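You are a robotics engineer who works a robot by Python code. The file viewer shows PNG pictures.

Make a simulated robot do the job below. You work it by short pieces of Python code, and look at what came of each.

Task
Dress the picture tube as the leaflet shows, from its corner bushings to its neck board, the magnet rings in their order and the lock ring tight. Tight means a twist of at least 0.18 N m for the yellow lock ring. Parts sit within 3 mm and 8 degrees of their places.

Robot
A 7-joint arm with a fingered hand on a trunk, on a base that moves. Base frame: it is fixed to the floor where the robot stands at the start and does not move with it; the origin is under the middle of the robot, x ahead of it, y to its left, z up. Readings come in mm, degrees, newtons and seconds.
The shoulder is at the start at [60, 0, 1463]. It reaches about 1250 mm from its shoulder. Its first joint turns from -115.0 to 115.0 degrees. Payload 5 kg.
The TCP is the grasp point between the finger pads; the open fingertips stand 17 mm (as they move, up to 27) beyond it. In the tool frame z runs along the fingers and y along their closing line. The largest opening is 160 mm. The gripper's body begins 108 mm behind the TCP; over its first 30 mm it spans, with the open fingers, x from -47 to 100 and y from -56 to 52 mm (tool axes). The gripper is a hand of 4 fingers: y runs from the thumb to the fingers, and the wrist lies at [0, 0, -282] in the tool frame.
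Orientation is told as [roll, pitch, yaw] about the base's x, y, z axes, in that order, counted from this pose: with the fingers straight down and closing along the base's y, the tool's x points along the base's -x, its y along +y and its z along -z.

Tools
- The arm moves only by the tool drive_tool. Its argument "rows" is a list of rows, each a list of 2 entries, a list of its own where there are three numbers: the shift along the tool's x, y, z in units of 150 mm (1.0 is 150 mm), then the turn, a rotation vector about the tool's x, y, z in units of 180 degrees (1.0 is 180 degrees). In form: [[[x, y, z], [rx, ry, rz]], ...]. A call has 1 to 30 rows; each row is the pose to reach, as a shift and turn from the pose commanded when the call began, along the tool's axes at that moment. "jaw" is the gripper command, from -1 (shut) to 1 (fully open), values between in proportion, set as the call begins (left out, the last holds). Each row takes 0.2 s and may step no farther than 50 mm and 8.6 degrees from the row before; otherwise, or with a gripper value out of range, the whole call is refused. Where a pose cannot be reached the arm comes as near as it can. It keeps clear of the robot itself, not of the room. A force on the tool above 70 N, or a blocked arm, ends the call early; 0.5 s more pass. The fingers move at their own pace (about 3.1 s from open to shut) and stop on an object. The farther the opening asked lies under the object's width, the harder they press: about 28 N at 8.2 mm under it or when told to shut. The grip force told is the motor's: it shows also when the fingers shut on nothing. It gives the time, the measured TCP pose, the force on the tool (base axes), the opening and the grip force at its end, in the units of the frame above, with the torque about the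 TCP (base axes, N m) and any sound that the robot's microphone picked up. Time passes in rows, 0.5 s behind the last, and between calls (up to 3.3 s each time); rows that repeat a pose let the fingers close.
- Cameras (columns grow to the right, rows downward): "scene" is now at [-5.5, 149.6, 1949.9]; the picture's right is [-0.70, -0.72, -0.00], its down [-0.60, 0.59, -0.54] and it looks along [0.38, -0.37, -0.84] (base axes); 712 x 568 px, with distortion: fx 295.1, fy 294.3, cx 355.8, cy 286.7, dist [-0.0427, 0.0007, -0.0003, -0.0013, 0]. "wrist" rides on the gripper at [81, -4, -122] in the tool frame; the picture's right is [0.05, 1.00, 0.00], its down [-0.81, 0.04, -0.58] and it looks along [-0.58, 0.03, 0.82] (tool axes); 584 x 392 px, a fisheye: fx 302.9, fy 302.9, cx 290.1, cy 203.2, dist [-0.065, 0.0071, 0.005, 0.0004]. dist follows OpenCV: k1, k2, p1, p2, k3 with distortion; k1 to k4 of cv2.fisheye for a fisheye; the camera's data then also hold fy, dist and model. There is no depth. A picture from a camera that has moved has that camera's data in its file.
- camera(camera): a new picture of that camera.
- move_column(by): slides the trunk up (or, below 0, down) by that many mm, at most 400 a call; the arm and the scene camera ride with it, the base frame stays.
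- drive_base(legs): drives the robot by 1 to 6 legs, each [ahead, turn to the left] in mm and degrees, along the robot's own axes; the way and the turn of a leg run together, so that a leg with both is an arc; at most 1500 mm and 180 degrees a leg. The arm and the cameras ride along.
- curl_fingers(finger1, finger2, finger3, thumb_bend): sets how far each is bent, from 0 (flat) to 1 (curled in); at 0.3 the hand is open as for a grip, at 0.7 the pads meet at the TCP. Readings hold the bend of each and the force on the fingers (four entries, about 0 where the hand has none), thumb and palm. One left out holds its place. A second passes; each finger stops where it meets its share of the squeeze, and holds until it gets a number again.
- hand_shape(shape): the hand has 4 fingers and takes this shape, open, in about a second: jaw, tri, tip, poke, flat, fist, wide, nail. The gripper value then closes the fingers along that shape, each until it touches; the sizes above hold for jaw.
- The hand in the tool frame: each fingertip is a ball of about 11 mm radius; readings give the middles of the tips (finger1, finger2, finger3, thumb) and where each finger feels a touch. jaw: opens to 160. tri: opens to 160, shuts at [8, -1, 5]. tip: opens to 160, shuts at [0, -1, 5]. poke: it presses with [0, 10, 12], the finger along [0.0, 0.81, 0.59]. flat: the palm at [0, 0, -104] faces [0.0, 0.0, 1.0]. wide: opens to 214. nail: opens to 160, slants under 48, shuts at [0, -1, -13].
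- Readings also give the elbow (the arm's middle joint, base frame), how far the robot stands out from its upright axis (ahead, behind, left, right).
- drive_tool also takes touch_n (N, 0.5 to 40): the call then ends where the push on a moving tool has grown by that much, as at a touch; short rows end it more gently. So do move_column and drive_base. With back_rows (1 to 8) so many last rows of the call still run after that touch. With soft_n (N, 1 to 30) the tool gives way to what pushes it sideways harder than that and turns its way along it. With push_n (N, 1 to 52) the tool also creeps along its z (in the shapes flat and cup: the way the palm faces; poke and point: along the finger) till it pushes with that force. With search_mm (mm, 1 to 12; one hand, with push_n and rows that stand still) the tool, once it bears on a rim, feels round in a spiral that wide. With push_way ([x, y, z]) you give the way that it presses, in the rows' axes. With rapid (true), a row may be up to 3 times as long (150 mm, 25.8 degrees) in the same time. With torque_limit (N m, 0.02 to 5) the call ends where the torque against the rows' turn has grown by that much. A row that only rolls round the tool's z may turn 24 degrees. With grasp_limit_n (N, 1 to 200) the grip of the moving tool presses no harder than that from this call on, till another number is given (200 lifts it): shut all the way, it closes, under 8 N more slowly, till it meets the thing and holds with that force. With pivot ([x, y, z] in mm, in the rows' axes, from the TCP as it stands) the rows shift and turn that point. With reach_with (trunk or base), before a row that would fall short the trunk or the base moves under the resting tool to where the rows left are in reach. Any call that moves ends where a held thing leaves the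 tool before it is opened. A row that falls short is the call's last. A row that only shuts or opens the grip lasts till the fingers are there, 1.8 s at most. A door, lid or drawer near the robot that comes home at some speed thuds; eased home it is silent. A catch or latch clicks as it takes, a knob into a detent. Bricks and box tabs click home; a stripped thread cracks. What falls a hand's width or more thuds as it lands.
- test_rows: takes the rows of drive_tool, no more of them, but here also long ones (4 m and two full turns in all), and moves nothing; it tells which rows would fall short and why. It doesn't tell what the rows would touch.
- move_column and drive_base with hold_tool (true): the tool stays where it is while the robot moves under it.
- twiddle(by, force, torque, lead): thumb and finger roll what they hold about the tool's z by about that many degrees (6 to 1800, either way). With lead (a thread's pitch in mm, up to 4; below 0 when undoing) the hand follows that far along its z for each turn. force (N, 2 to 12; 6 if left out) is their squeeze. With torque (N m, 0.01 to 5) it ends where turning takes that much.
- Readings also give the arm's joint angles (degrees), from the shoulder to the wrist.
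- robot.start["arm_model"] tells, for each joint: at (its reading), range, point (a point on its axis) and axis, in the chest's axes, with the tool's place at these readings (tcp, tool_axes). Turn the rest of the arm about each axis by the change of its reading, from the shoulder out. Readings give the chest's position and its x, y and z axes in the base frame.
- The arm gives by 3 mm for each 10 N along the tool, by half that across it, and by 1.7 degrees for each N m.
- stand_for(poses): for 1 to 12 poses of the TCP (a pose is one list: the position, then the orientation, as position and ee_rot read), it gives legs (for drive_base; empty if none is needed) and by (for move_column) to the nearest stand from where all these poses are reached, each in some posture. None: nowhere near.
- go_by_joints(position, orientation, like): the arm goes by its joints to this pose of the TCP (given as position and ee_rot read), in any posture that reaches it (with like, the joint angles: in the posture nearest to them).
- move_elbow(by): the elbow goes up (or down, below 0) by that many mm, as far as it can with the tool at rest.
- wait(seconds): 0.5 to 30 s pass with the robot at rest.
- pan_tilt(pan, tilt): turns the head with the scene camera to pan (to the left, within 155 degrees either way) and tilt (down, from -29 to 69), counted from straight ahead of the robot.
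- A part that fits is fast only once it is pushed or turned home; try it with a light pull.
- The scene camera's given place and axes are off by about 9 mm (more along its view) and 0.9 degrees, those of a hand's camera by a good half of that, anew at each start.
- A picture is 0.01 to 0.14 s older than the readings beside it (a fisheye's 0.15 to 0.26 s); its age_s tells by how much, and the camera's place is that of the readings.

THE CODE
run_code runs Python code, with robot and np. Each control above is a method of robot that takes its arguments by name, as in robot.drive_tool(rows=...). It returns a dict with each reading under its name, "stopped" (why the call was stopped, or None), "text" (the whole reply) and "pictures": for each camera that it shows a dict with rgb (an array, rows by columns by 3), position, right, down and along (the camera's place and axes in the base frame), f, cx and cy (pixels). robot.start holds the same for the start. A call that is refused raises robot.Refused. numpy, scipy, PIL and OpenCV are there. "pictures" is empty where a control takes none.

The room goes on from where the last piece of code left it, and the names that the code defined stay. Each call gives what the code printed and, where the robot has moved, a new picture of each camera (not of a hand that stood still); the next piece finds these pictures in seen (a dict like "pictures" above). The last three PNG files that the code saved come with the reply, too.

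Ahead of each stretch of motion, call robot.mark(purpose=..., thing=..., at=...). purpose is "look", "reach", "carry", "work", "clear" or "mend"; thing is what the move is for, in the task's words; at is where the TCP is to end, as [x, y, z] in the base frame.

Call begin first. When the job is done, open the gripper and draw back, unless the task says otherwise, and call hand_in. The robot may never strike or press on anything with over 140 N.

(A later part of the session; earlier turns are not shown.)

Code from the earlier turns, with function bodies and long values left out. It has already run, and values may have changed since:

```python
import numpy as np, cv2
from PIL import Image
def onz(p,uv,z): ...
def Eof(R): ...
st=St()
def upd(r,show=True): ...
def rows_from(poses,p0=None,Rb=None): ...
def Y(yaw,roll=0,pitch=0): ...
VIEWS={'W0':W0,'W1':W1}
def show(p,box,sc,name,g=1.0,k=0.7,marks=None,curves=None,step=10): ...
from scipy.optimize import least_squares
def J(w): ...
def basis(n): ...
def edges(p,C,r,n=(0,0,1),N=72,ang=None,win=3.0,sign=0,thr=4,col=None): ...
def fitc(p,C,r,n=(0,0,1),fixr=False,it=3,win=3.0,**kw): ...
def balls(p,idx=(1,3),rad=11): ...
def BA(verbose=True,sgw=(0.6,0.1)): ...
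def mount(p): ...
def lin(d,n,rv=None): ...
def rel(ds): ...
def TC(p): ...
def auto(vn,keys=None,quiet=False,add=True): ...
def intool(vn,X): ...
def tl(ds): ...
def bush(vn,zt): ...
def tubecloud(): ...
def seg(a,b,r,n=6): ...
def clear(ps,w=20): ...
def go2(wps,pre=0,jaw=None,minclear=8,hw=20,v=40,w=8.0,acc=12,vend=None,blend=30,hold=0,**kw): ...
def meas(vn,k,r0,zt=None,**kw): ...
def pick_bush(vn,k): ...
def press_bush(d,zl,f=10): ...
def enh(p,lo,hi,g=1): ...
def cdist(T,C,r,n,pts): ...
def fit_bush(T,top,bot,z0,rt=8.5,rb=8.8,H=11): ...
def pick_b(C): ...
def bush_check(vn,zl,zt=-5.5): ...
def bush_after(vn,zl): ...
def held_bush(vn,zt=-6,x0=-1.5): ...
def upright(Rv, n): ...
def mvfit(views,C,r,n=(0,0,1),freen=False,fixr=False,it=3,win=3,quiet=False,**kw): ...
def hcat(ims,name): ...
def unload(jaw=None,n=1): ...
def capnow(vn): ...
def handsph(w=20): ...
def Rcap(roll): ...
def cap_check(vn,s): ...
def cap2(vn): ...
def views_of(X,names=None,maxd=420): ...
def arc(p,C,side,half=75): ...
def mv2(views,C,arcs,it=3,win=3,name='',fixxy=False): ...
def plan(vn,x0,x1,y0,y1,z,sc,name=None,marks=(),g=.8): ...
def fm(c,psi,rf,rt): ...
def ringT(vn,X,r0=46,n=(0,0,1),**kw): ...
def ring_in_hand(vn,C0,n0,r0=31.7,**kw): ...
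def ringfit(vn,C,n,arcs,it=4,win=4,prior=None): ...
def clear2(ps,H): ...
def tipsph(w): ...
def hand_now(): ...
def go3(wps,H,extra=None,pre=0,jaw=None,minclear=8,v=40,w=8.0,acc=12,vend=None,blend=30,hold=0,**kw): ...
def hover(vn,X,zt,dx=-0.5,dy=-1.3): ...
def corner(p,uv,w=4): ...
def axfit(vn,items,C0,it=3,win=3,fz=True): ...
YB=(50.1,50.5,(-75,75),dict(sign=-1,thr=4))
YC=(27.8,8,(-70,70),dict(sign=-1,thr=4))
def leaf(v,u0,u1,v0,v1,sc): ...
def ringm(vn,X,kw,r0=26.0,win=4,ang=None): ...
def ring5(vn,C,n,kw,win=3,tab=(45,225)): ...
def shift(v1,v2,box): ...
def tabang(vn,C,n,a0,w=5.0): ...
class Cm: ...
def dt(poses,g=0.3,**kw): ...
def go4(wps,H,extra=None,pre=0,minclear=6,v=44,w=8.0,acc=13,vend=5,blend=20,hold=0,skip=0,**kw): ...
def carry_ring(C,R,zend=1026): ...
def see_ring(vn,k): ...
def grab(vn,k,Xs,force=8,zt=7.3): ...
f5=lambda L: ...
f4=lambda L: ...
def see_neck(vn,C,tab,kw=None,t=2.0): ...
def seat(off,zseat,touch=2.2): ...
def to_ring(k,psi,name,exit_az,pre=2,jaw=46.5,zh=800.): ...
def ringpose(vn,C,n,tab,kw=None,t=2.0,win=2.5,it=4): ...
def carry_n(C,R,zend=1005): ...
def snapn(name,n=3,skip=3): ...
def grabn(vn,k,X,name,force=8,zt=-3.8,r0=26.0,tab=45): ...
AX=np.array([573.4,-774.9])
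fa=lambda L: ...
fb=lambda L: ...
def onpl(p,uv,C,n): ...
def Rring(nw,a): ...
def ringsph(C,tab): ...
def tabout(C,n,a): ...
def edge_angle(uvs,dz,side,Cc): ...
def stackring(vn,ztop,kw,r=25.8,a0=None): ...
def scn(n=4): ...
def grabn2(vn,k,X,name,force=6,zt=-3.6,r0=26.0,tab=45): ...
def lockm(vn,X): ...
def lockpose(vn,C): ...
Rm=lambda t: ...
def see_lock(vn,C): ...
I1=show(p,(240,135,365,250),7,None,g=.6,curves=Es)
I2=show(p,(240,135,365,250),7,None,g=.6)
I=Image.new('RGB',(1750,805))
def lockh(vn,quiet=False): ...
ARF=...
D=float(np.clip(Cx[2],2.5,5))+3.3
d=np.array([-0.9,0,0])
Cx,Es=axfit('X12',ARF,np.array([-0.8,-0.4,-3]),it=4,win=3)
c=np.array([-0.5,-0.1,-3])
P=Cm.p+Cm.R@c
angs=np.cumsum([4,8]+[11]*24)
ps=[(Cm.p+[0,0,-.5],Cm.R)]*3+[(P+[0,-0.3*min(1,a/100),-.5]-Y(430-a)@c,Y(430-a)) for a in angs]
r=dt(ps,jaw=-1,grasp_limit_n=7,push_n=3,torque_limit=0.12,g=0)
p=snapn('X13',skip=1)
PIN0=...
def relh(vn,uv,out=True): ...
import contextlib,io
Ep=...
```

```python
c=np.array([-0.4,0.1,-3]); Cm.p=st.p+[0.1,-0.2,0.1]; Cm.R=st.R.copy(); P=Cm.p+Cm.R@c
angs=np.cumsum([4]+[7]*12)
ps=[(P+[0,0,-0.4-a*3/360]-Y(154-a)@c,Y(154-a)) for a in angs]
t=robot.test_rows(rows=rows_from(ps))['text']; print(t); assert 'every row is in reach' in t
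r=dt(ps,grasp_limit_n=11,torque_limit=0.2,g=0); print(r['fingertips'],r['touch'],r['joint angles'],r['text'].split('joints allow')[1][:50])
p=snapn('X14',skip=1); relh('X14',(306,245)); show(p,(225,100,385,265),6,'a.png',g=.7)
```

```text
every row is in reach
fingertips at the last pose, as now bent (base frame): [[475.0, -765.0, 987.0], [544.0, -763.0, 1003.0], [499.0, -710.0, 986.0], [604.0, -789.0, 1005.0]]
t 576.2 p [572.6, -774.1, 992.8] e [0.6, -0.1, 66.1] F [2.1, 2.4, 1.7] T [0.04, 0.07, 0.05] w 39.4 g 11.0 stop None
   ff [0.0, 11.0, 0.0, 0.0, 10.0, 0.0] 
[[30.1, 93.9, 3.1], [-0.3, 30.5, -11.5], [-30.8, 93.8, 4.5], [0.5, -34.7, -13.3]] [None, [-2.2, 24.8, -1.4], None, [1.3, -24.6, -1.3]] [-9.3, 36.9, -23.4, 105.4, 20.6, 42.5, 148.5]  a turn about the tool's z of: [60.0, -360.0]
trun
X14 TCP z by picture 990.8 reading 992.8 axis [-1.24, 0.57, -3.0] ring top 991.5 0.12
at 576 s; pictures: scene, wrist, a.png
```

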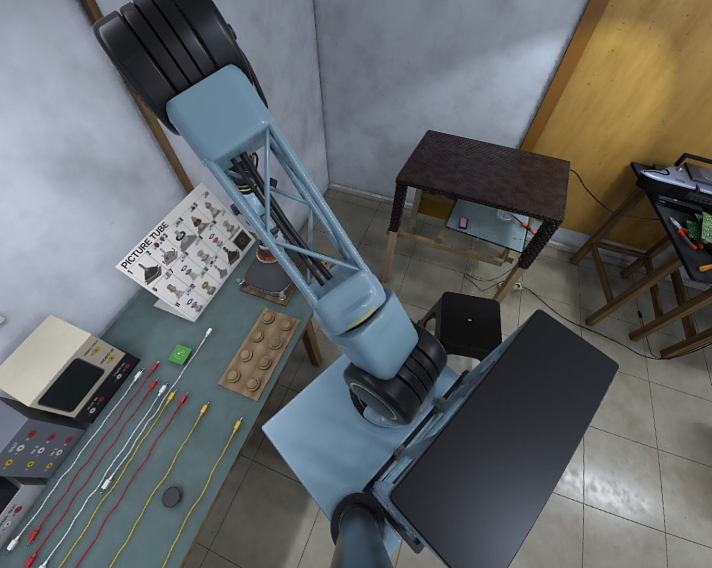

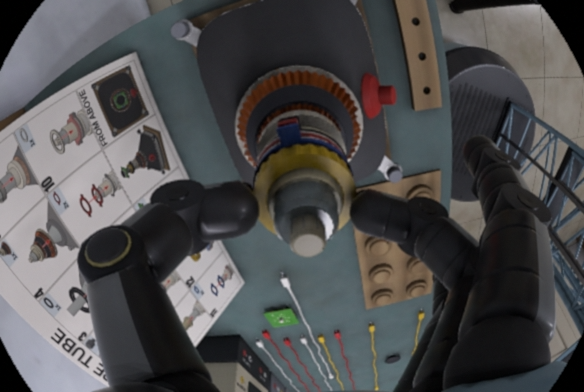

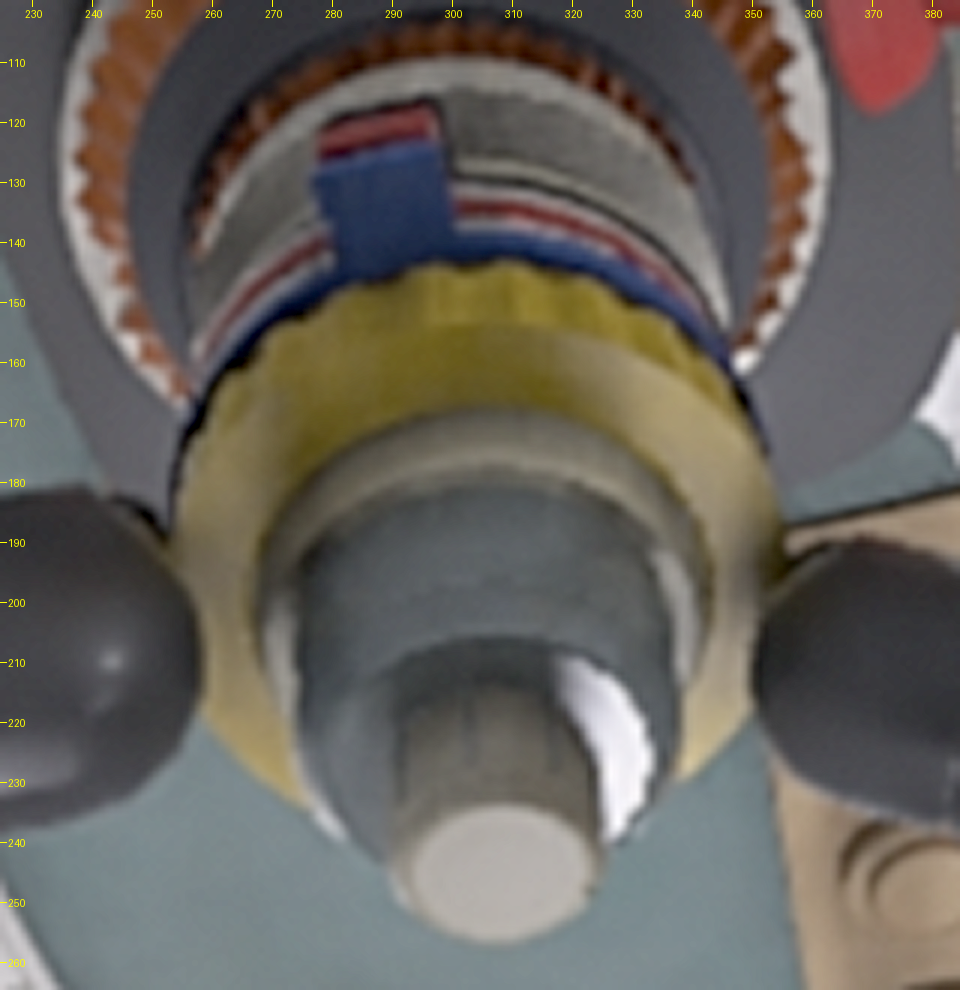

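```python
c=np.array([-0.8,0.3,-3]); Cm.p=st.p+[0.15,0.15,-0.5]; Cm.R=st.R.copy(); P=Cm.p+Cm.R@c+[0.3,0.3,0]
angs=np.cumsum([3]+[5.5]*8)
ps=[(P+[0,0,-0.2-a*3/360]-Y(66.1-a)@c,Y(66.1-a)) for a in angs]
t=robot.test_rows(rows=rows_from(ps))['text']; print(t); assert 'every row is in reach' in t
r=dt(ps,torque_limit=0.2,g=0); print(r['fingertips'],r['touch'],r['joint angles'],r['elbow'],r['text'].split('joints allow')[1][:50])
p=snapn('X15',skip=1); relh('X15',(306,245)); show(p,(225,100,385,265),6,'a.png',g=.7)
```

```text
every row is in reach
fingertips at the last pose, as now bent (base frame): [[513.0, -696.0, 985.0], [562.0, -745.0, 1000.0], [570.0, -676.0, 984.0], [584.0, -806.0, 1003.0]]
t 578.5 p [572.4, -774.2, 992.9] e [0.0, -0.2, 19.0] F [0.6, 1.2, 4.6] T [0.14, 0.03, 0.02] w 39.6 g 11.4 stop None
   ff [0.1, 13.2, 0.1, 0.1, 10.3, 0.0] 
[[30.1, 93.9, 3.1], [-0.3, 30.5, -11.5], [-30.8, 93.8, 4.5], [0.5, -34.7, -13.3]] [None, [-1.6, 24.9, -1.9], None, [2.3, -25.8, -0.8]] [-30.7, 48.7, -54.9, 106.1, 50.3, 53.3, 172.7] [460.8, -403.2, 1528.8]  a turn about the tool's z of: [10.0, -360.0]
trun
X15 TCP z by picture 992.6 reading 992.9 axis [-1.29, 0.51, -3.0] ring top 992.6 0.18
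at 578 s; pictures: scene, wrist, a.png
```

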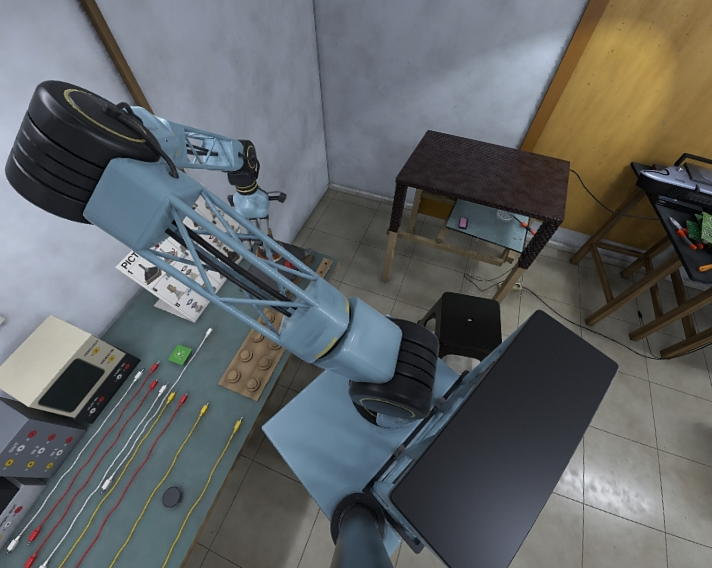

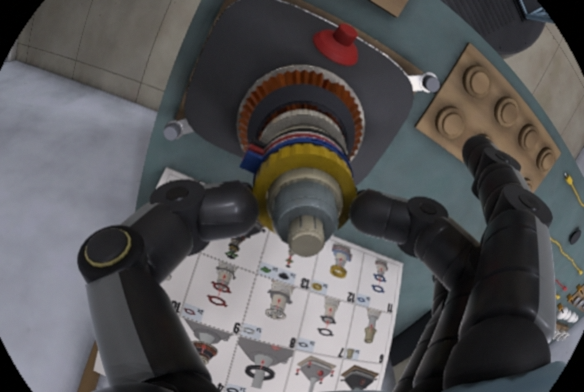

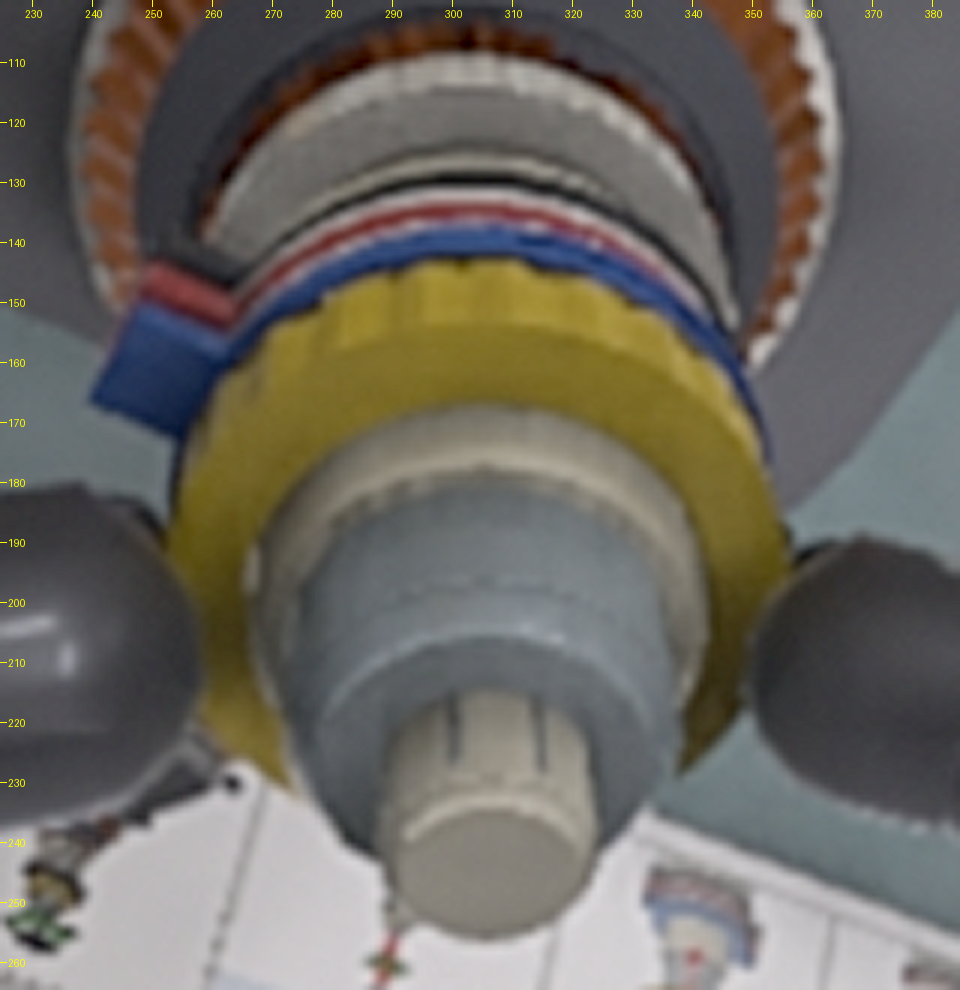

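```python
Cm.p=st.p+[0.1,0.2,-1.3]; Cm.R=Y(19.0)
c=np.array([-0.7,-0.1,-3]); z0=st.p[2]; P0=Cm.p.copy(); PE=np.array([572.9,-774.3])-(Y(345)@c)[:2]
angs=np.cumsum([8,16]+[23.3]*12+[14,8.4]); print(19+angs[-1])
ps=[(P0+[0,0,1.6],Cm.R),(P0+[0,0,4],Cm.R)]
for i,a in enumerate(angs):
    f=a/angs[-1]; ps.append((np.r_[P0[:2]+(PE-P0[:2])*f,z0+(4.5 if i<len(angs)-2 else 3)],Y(19+a)))
r=dt(ps,jaw=J(46.5),g=0); print(r['fingertips'],r['joint angles'])
p=snapn('X16',skip=1); relh('X16',(305,240)); Cx,Es=axfit('X16',ARF,np.array([-0.8,-0.2,1.0]),it=4,win=4); print(st.p+st.R@Cx)
show(p,(225,100,385,265),6,'a.png',g=.7,curves=Es)
```

```text
345.00000000000006
t 582.7 p [573.2, -775.2, 994.3] e [-0.3, -0.4, -14.2] F [0.2, -0.7, 0.9] T [-0.02, -0.03, 0.01] w 47.4 g 0.0 stop None
   ff [0.1, 0.1, 0.0, 0.0, 0.1, 0.0] 
[[29.6, 124.7, -15.4], [0.8, 34.0, -10.8], [-30.2, 125.1, -14.5], [-0.1, -35.8, -13.8]] [24.5, 35.7, 20.9, 106.4, -18.7, 40.7, -98.8]
X16 TCP z by picture 994.1 reading 994.3 axis [-1.65, 1.24, -3.0] ring top 992.6 0.17
X16 axis [-1.3, 1.08, -0.12] res 0.35 [30, 37, 37, 40]
[ 574.7 -774.5  994.4]
at 583 s; pictures: scene, wrist, a.png
```

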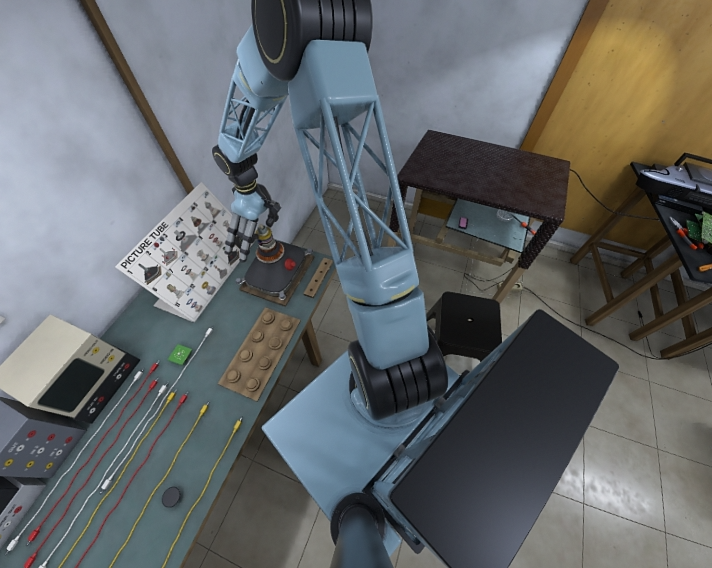

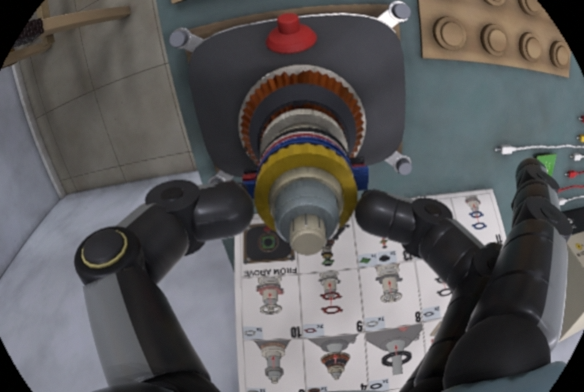

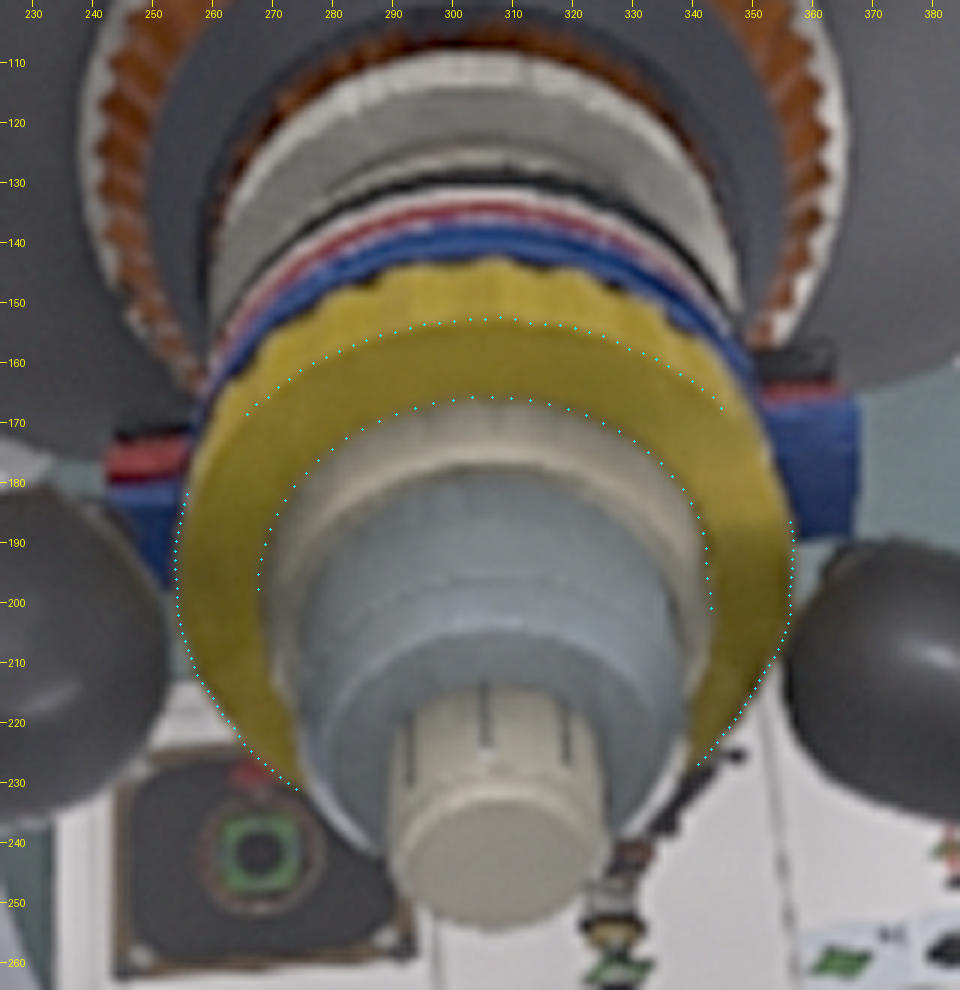

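```python
d=np.array([-0.4,0.8,0]); b=Cm.p.copy()
r=dt([(b+Cm.R@(d*f+[0,0,z]),Cm.R) for f,z in ((.8,2),(1,3.4),(1,3.7))],g=0)
r=dt([(Cm.p,Cm.R)]*2,jaw=-1,grasp_limit_n=11,g=0); print(r['fingertips'],r['touch'])
p=snapn('X17',skip=1); Ca,_=relh('X17',(305,245))
assert r['finger forces'][1]>4 and 37<r['grip_width']<43
c=np.array([-0.6,0.2,-3]); P=Cm.p+Cm.R@c; P[:2]=0.5*(P[:2]+(st.p+st.R@c)[:2]); ps0=Eof(Cm.R)[2]%360
angs=np.cumsum([4]+[7.5]*28)
ps=[(P-Y(ps0-a)@c,Y(ps0-a)) for a in angs]
r=dt(ps,push_n=3,torque_limit=0.2,g=0); print(r['fingertips'],r['touch'],r['joint angles'])
p=snapn('X18',skip=1); relh('X18',(306,247)); show(p,(225,100,385,265),6,'a.png',g=.7)
```

```text
t 583.5 p [573.1, -774.5, 989.7] e [-0.3, -0.4, -14.5] F [-0.8, -0.1, -0.3] T [-0.03, 0.04, -0.01] w 47.4 g 0.0 stop None
   ff [0.0, 0.1, 0.0, 0.0, 0.1, 0.0] 
t 584.8 p [573.2, -774.7, 991.3] e [-0.2, -0.4, -14.5] F [-0.2, -0.2, 2.7] T [0.01, -0.01, -0.01] w 41.0 g 8.3 stop None
   ff [0.0, 6.8, 0.0, 0.0, 7.0, 0.0] 
[[30.3, 112.3, -4.9], [0.4, 30.4, -11.9], [-29.5, 111.8, -3.5], [-0.1, -33.0, -13.1]] [None, [0.0, 24.7, -2.6], None, [0.6, -25.9, -1.6]]
X17 TCP z by picture 991.8 reading 991.3 axis [-0.29, 0.52, -3.0] ring top 992.6 0.15
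t 591.1 p [573.4, -774.5, 990.9] e [0.1, 0.3, 131.2] F [-3.9, 3.2, 2.7] T [-0.06, 0.07, 0.05] w 39.8 g 11.8 stop None
   ff [0.0, 12.8, 0.0, 0.0, 9.7, 0.0] 
[[30.3, 94.6, 3.7], [0.1, 32.5, -11.3], [-30.1, 103.5, 2.6], [0.1, -33.1, -13.1]] [None, [0.0, 26.0, -2.3], None, [-0.7, -25.2, -0.4]] [-15.8, 38.7, -32.0, 106.1, 28.6, 43.1, 77.2]
X18 TCP z by picture 989.9 reading 990.9 axis [-1.21, 0.77, -3.0] ring top 990.6 0.23
at 591 s; pictures: scene, wrist, a.png
```

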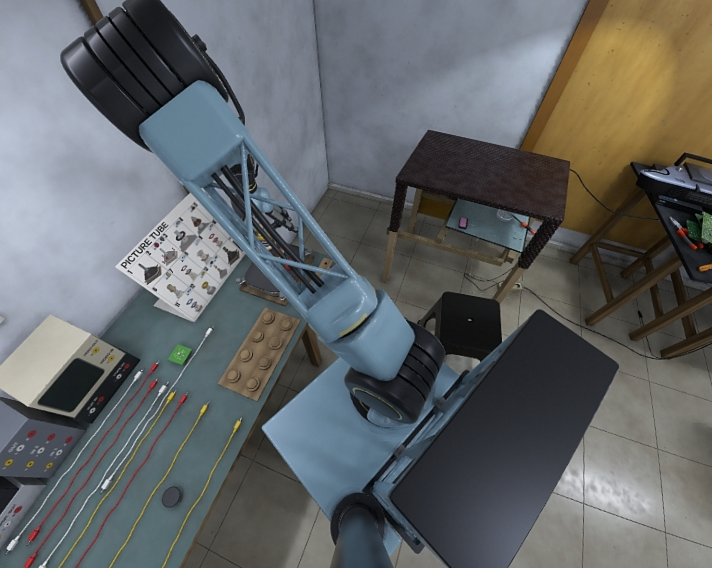

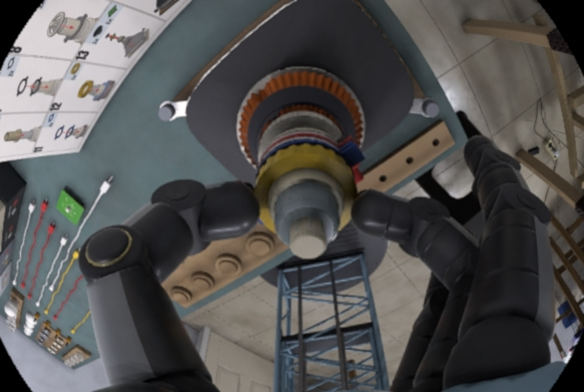

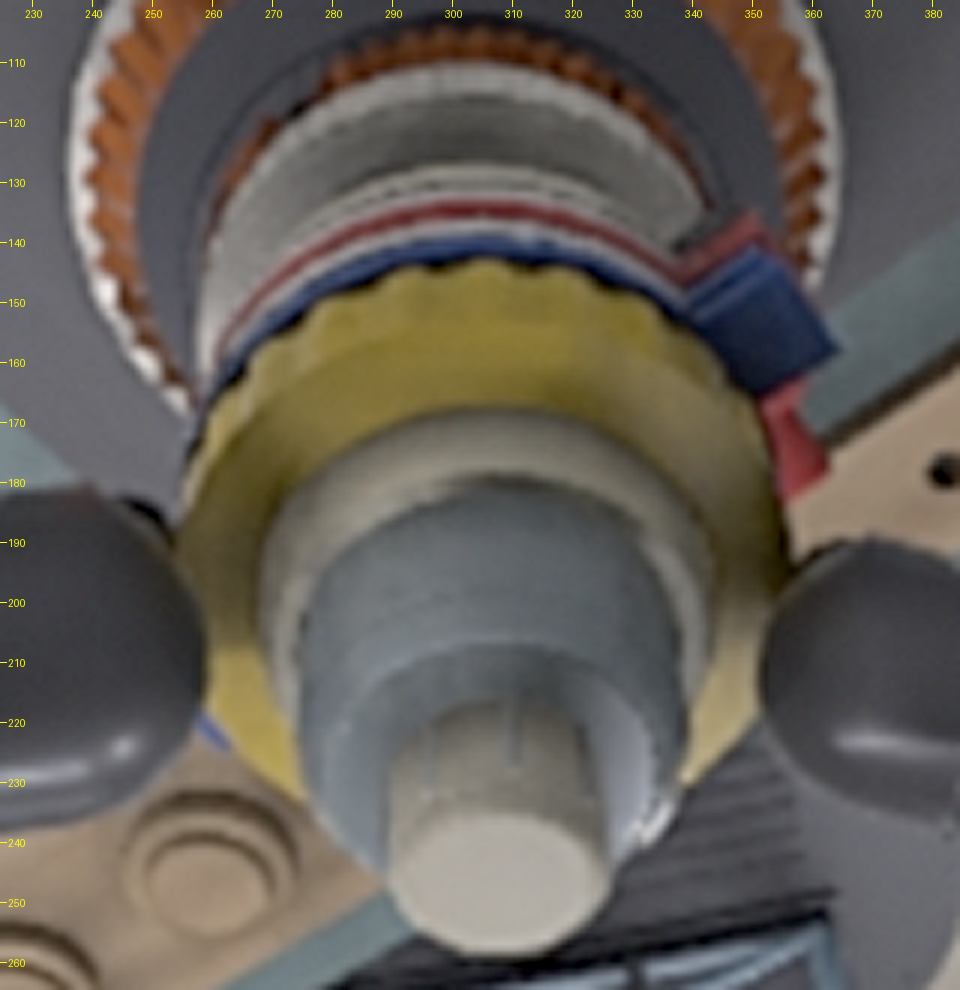

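```python
c=np.array([-0.8,0.4,-3]); Cm.p=st.p+[0.55,-0.45,-0.8]; Cm.R=st.R.copy(); P=st.p+Cm.R@c+[-0.3,0.2,-0.8]
angs=np.cumsum([4]+[7.3]*13)
ps=[(P-Y(131.2-a)@c,Y(131.2-a)) for a in angs]
r=dt(ps,push_n=3,torque_limit=0.2,g=0); print(r['fingertips'],r['touch'],r['joint angles'])
p=snapn('X19',skip=1); relh('X19',(306,248)); show(p,(225,100,385,265),6,'a.png',g=.7)
```

```text
t 594.3 p [572.2, -774.7, 990.1] e [0.2, -0.3, 32.3] F [0.2, -2.1, 2.4] T [0.08, 0.05, 0.14] w 39.6 g 11.3 stop None
   ff [0.0, 10.6, 0.0, 0.1, 12.0, 0.0] 
[[30.3, 94.6, 3.7], [0.1, 32.5, -11.3], [-30.1, 103.5, 2.6], [0.1, -33.1, -13.1]] [None, [1.1, 25.8, -1.8], None, [-1.5, -24.8, -0.7]] [-29.3, 47.6, -52.9, 105.9, 48.4, 52.5, 160.7]
X19 TCP z by picture 991.1 reading 990.1 axis [-1.42, 1.04, -3.0] ring top 990.9 0.19
at 594 s; pictures: scene, wrist, a.png
```

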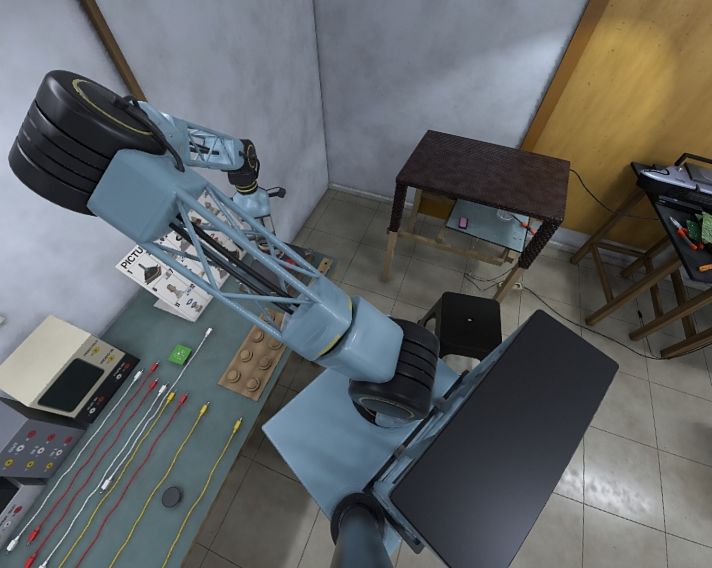

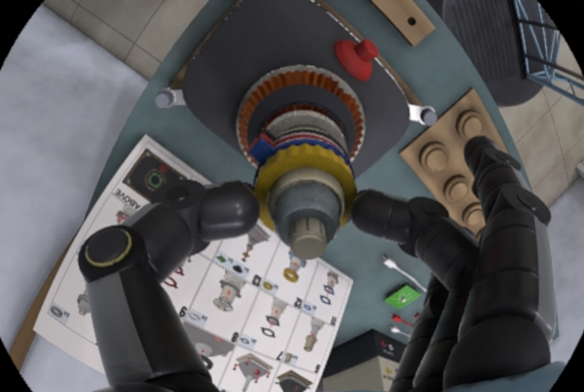

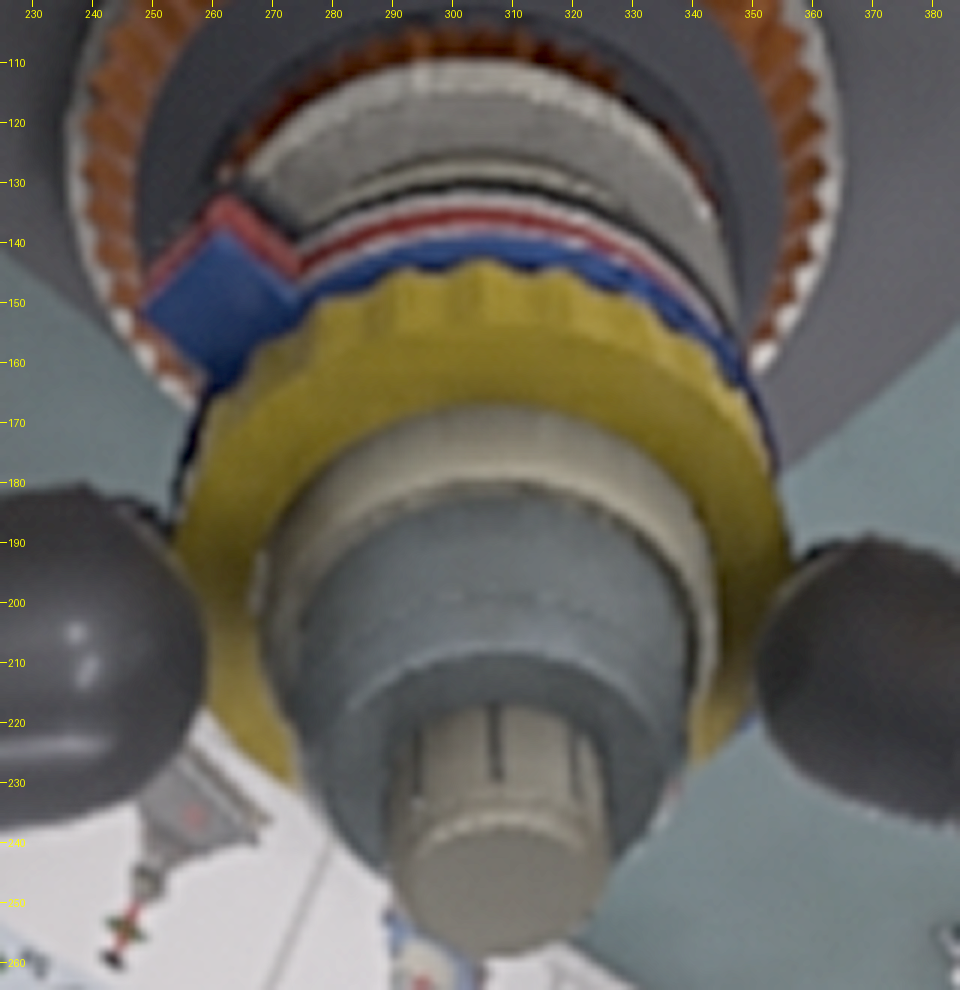

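```python
c=np.array([-0.8,0.4,-3]); Cm.p=st.p+[0,0.3,-0.7]; Cm.R=Y(32.1); P=Cm.p+Cm.R@c
angs=np.cumsum([2,2.5,2.5,2.5,2.5,0,0,0])
ps=[(P-Y(32.1-a)@c,Y(32.1-a)) for a in angs]
r=dt(ps,torque_limit=0.15,g=0); print(r['text'][:700])
p=snapn('X20',skip=1); show(p,(225,100,385,265),6,'a.png',g=.7)
```

```text
t 595.9 p [572.2, -774.5, 990.0] e [0.2, -0.5, 20.6] F [1.8, -3.4, 2.9] T [0.07, 0.01, 0.05] w 38.8 g 11.2 stop None
   ff [0.0, 9.3, 0.0, 0.0, 11.2, 0.1] 
time_s: 595.9
position: [572.2, -774.5, 990.0]
ee_rot: [0.2, -0.5, 20.6]
ft_force: [1.8, -3.4, 2.9]
mean force: [1.02, -2.95, 2.8]
torque: [0.07, 0.01, 0.05]
grip_width: 38.8
grip_force: 11.2
shape: nail
bend: [0.27, 0.64, 0.18, 0.5]
finger forces: [0.0, 9.3, 0.0, 0.0, 11.2, 0.1]
fingertips: [[30.3, 94.6, 3.7], [-0.5, 31.1, -10.9], [-30.1, 103.5, 2.6], [0.1, -33.1, -13.1]]
touch: [-, [2.0, 25.2, -1.9], -, [-5.8, -24.9, -2.2]]
joint angles: [-31.2, 49.5, -56.2, 106.0, 51.7, 54.4, 170.2]
elbow: [464.0, -400.2, 1521.1]
joints allow a turn about the tool's z of: [10.0, -360.0]
trunk travel left (down, up): [-570.0, 420.0]
robot x, y, heading: [18.7, -341.5, -30.0]
stands out: [780.0, 310.0, 350.
at 596 s; pictures: scene, wrist, a.png
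```

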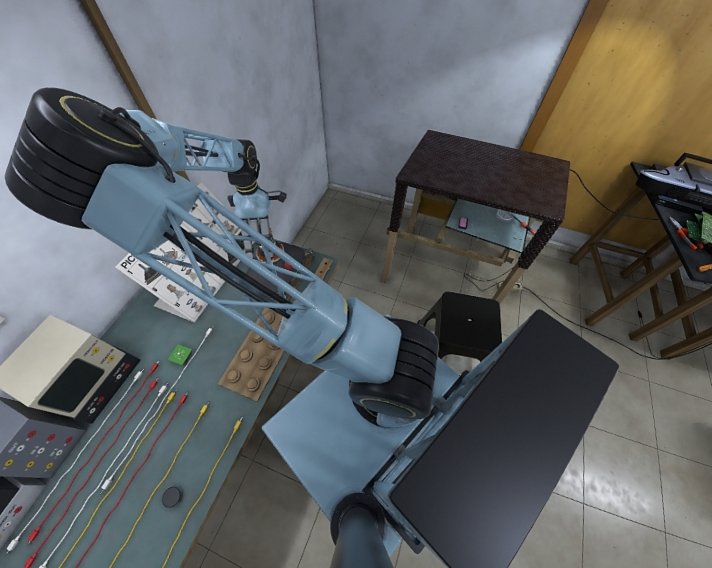

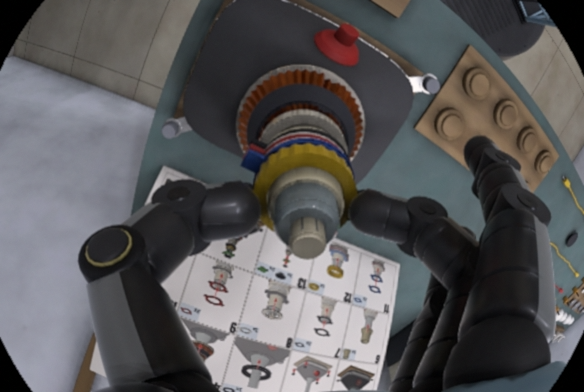

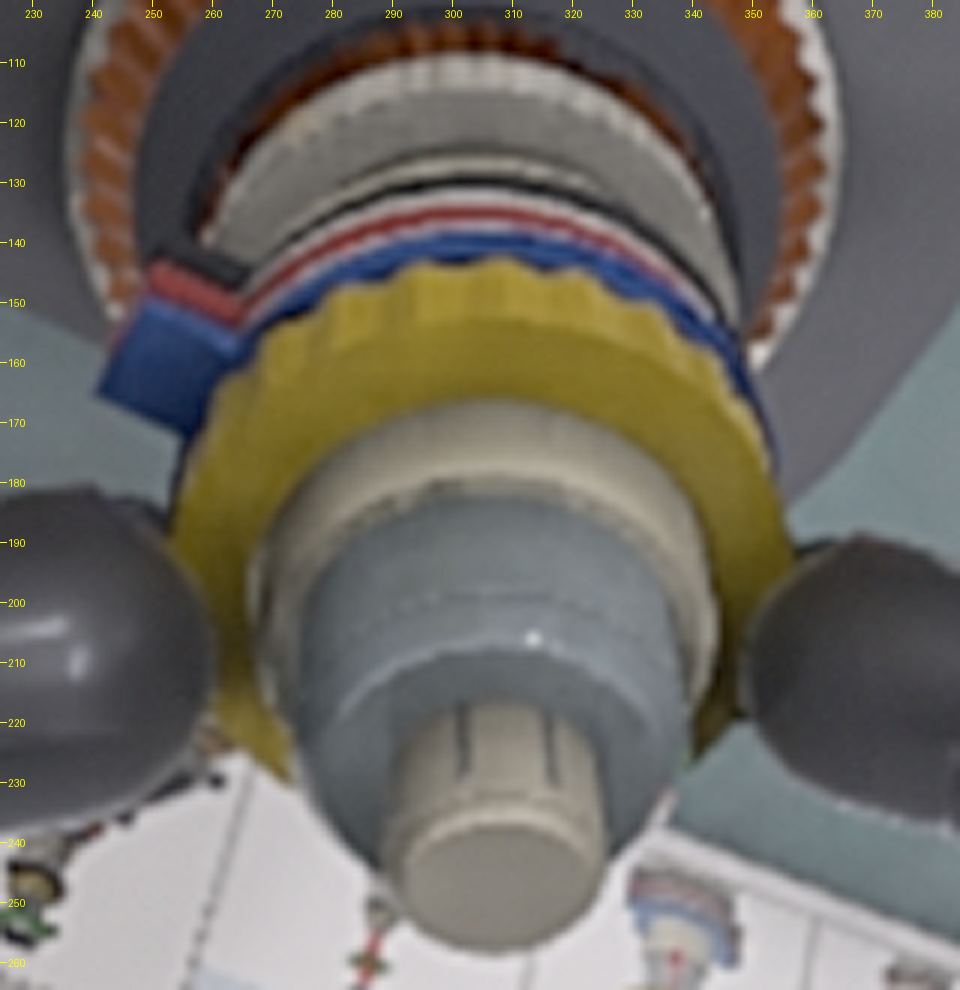

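```python
robot.mark(purpose='work',thing='yellow lock ring',at=[573,-774.5,996])
Cm.p=st.p+[-0.15,0.45,-0.85]; Cm.R=Y(20.6); P0=Cm.p.copy()
r=dt([(P0+[0,0,z],Cm.R) for z in (1.2,4,10,15)],jaw=J(46.5),g=0)
r=upd(robot.hand_shape(shape='tip'))
c=np.array([-0.3,-0.8,0]); P0=Cm.p.copy(); PE=np.array([573.3,-774.6])-(Y(305)@c)[:2]
angs=np.cumsum([8,16]+[23.6]*10+[16,8.4]); print(20.6+angs[-1])
ps=[]
for i,a in enumerate(angs):
    f=a/angs[-1]; z=np.interp(i,[0,9,13],[P0[2],P0[2]-1,996.3]); ps.append((np.r_[P0[:2]+(PE-P0[:2])*f,z],Y(20.6+a)))
r=dt(ps,jaw=J(66),g=0); print(r['fingertips'],r['joint angles'])
p=snapn('X21',skip=1); Ca,_=relh('X21',(305,238)); Cx,Es=axfit('X21',ARF,np.array([-0.5,-0.8,4.0]),it=4,win=4); print(st.p+st.R@Cx)
show(p,(215,100,395,265),6,'a.png',g=.7,curves=Es)
```

```text
t 597.2 p [573.4, -774.5, 1005.3] e [0.2, -0.3, 20.7] F [0.0, 0.1, 0.2] T [0.02, -0.01, -0.01] w 49.0 g 0.0 stop None
   ff [0.0, 0.0, 0.0, 0.0, 0.0, 0.0] 
t 598.1 p [573.3, -774.6, 1005.3] e [0.2, -0.3, 20.7] F [-0.6, -0.2, -0.1] T [-0.01, -0.02, 0.01] w 159.9 g 0.1 stop None
305.0
t 601.5 p [573.9, -774.6, 997.1] e [0.1, 0.3, -55.0] F [1.4, -0.5, -0.2] T [-0.01, 0.0, -0.04] w 66.3 g 0.0 stop None
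   ff [0.0, 0.0, 0.1, 0.0, 0.1, 0.0] 
[[29.9, 124.8, -15.3], [0.1, 43.2, 6.0], [-30.6, 124.9, -14.5], [0.8, -46.4, 4.7]] [15.8, 34.6, 9.5, 105.7, -8.1, 40.6, -66.7]
X21 TCP z by picture 995.7 reading 997.1 axis [0.51, -0.34, -3.0] ring top 991.2 0.14
X21 axis [0.19, -0.72, 4.67] res 0.31 [30, 36, 32, 40]
[ 573.2 -774.8  992.4]
at 602 s; pictures: scene, wrist, a.png
```

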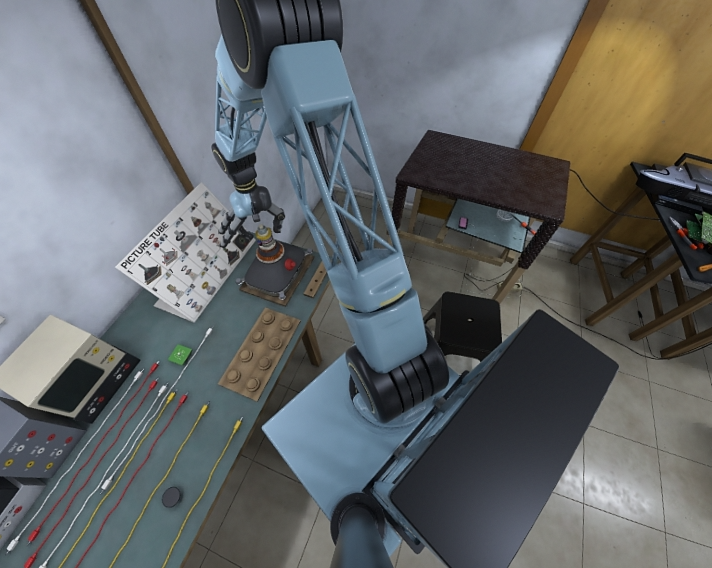

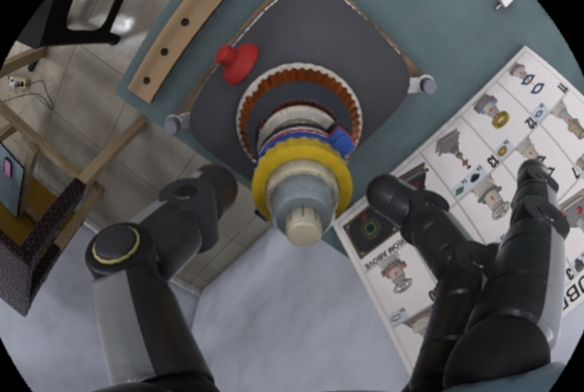

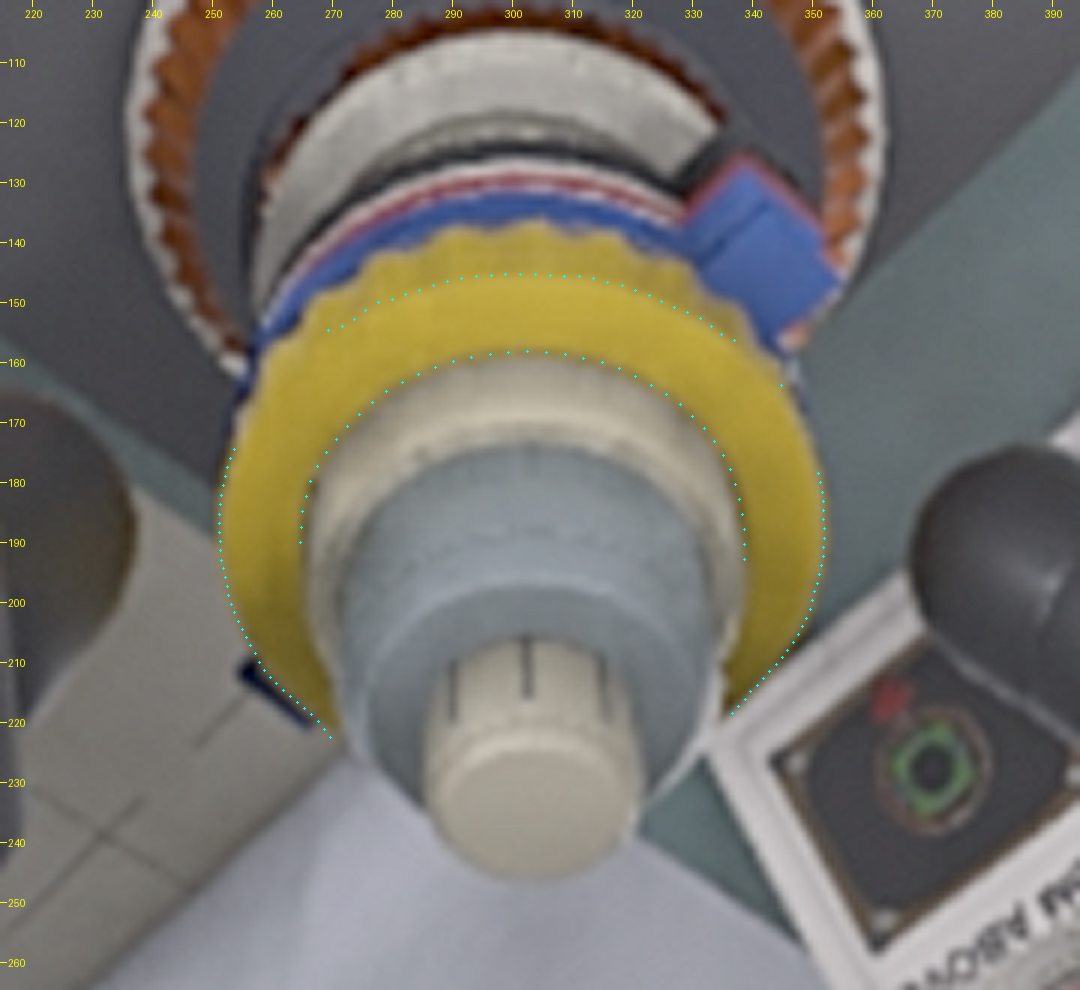

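```python
b=Cm.p.copy(); d=Cm.R@[0.1,0,0]
r=dt([(b+d+[0,0,-z],Cm.R) for z in (1,1.6,1.6,1.6,1.6)],jaw=-1,grasp_limit_n=16,g=0); print(r['fingertips'],r['touch'])
p=snapn('X22',skip=1); Ca,_=relh('X22',(305,240))
assert r['finger forces'][1]>6 and 45<r['grip_width']<55
c=np.array([0.1,-0.6,0]); P=Cm.p+Cm.R@c
angs=np.cumsum([1.5]+[2.0]*24)
ps=[(P+[0,0,-a*2.2/360]-Y(305-a)@c,Y(305-a)) for a in angs]
r=dt(ps,torque_limit=0.23,g=0); print(r['text'][:600])
p=snapn('X23',skip=1)
I1=show(VIEWS['X22'],(235,105,370,215),7,None,g=.7); I2=show(p,(235,105,370,215),7,None,g=.7)
I=Image.new('RGB',(1890,770)); I.paste(I1,(0,0)); I.paste(I2,(945,0)); I.save('a.png')
```

```text
t 603.0 p [573.3, -773.6, 995.1] e [0.0, 0.4, -55.0] F [-0.5, 0.4, 0.0] T [-0.02, -0.02, 0.07] w 44.1 g 16.0 stop None
   ff [0.0, 8.9, 0.0, 0.1, 9.0, 0.0] 
[[30.3, 119.7, -9.4], [0.3, 28.1, 5.4], [-29.5, 119.4, -10.2], [-0.5, -33.8, 2.5]] [None, [-0.8, 23.9, 4.9], None, [-0.5, -26.6, 3.3]]
X22 TCP z by picture 994.6 reading 995.1 axis [-0.94, -0.94, -3.0] ring top 991.2 0.13
Traceback (most recent call last):
  File "code282", line 5, in <module>
    assert r['finger forces'][1]>6 and 45<r['grip_width']<55
           ^^^^^^^^^^^^^^^^^^^^^^^^^^^^^^^^^^^^^^^^^^^^^^^^^
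AssertionError
at 603 s; pictures: scene, wrist
```

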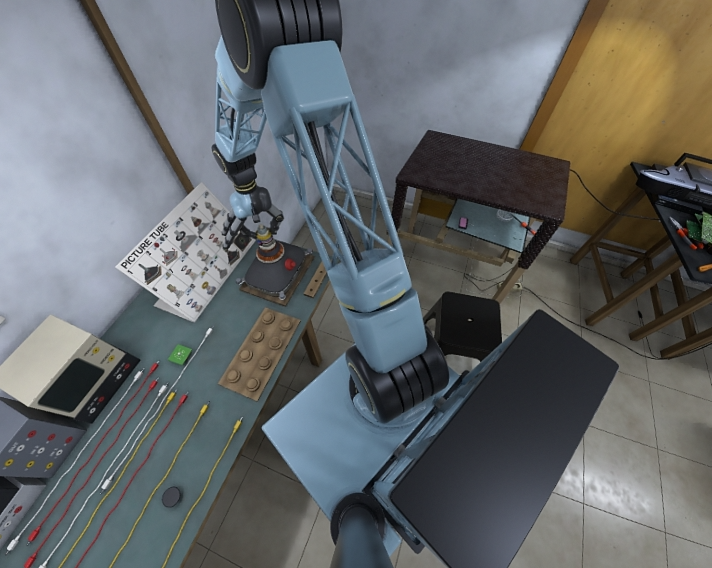

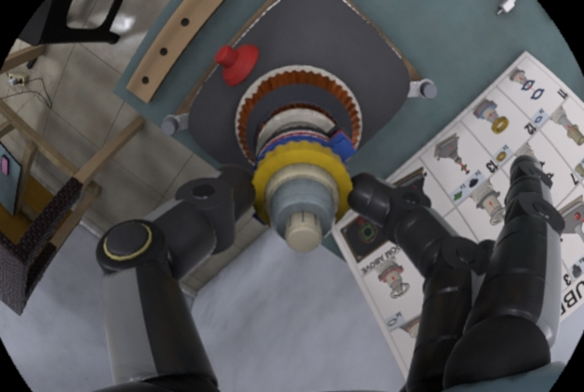

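```python
c=np.array([-0.5,-0.8,0]); P=Cm.p+Cm.R@c
angs=np.cumsum([1.5]+[2.0]*24)
ps=[(P+[0,0,-a*2.2/360]-Y(305-a)@c,Y(305-a)) for a in angs]
r=dt(ps,torque_limit=0.2,g=0); print(r['text'][:700])
p=snapn('X23',skip=1)
I1=show(VIEWS['X22'],(235,105,370,215),7,None,g=.7); I2=show(p,(235,105,370,215),7,None,g=.7)
I=Image.new('RGB',(1890,770)); I.paste(I1,(0,0)); I.paste(I2,(945,0)); I.save('a.png')
```

```text
t 608.3 p [574.3, -773.8, 996.9] e [-0.1, 0.3, -104.4] F [-2.1, 1.1, 5.2] T [0.02, 0.05, 0.06] w 40.9 g 16.1 stop None
   ff [0.0, 14.0, 0.0, 0.0, 14.0, 0.0] 
time_s: 608.3
position: [574.3, -773.8, 996.9]
ee_rot: [-0.1, 0.3, -104.4]
ft_force: [-2.1, 1.1, 5.2]
torque: [0.02, 0.05, 0.06]
grip_width: 40.9
grip_force: 16.1
shape: tip
bend: [0.27, 0.62, 0.27, 0.59]
finger forces: [0.0, 14.0, 0.0, 0.0, 14.0, 0.0]
fingertips: [[30.5, 94.7, 4.3], [0.3, 28.1, 5.4], [-30.3, 93.9, 4.3], [-0.4, -31.8, 3.2]]
touch: [-, [0.1, 24.3, 5.2], -, [0.7, -25.2, 4.8]]
joint angles: [6.5, 34.2, -2.6, 105.5, 2.6, 40.6, -26.2]
elbow: [322.4, -565.6, 1603.6]
joints allow a turn about the tool's z of: [250.0, -200.0]
trunk travel left (down, up): [-570.0, 420.0]
robot x, y, heading: [18.7, -341.5, -30.0]
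stands out: [812.0, 310.0, 350.0, 350.0]
chest position: [16.3, -342.2
at 608 s; pictures: scene, wrist, a.png
```

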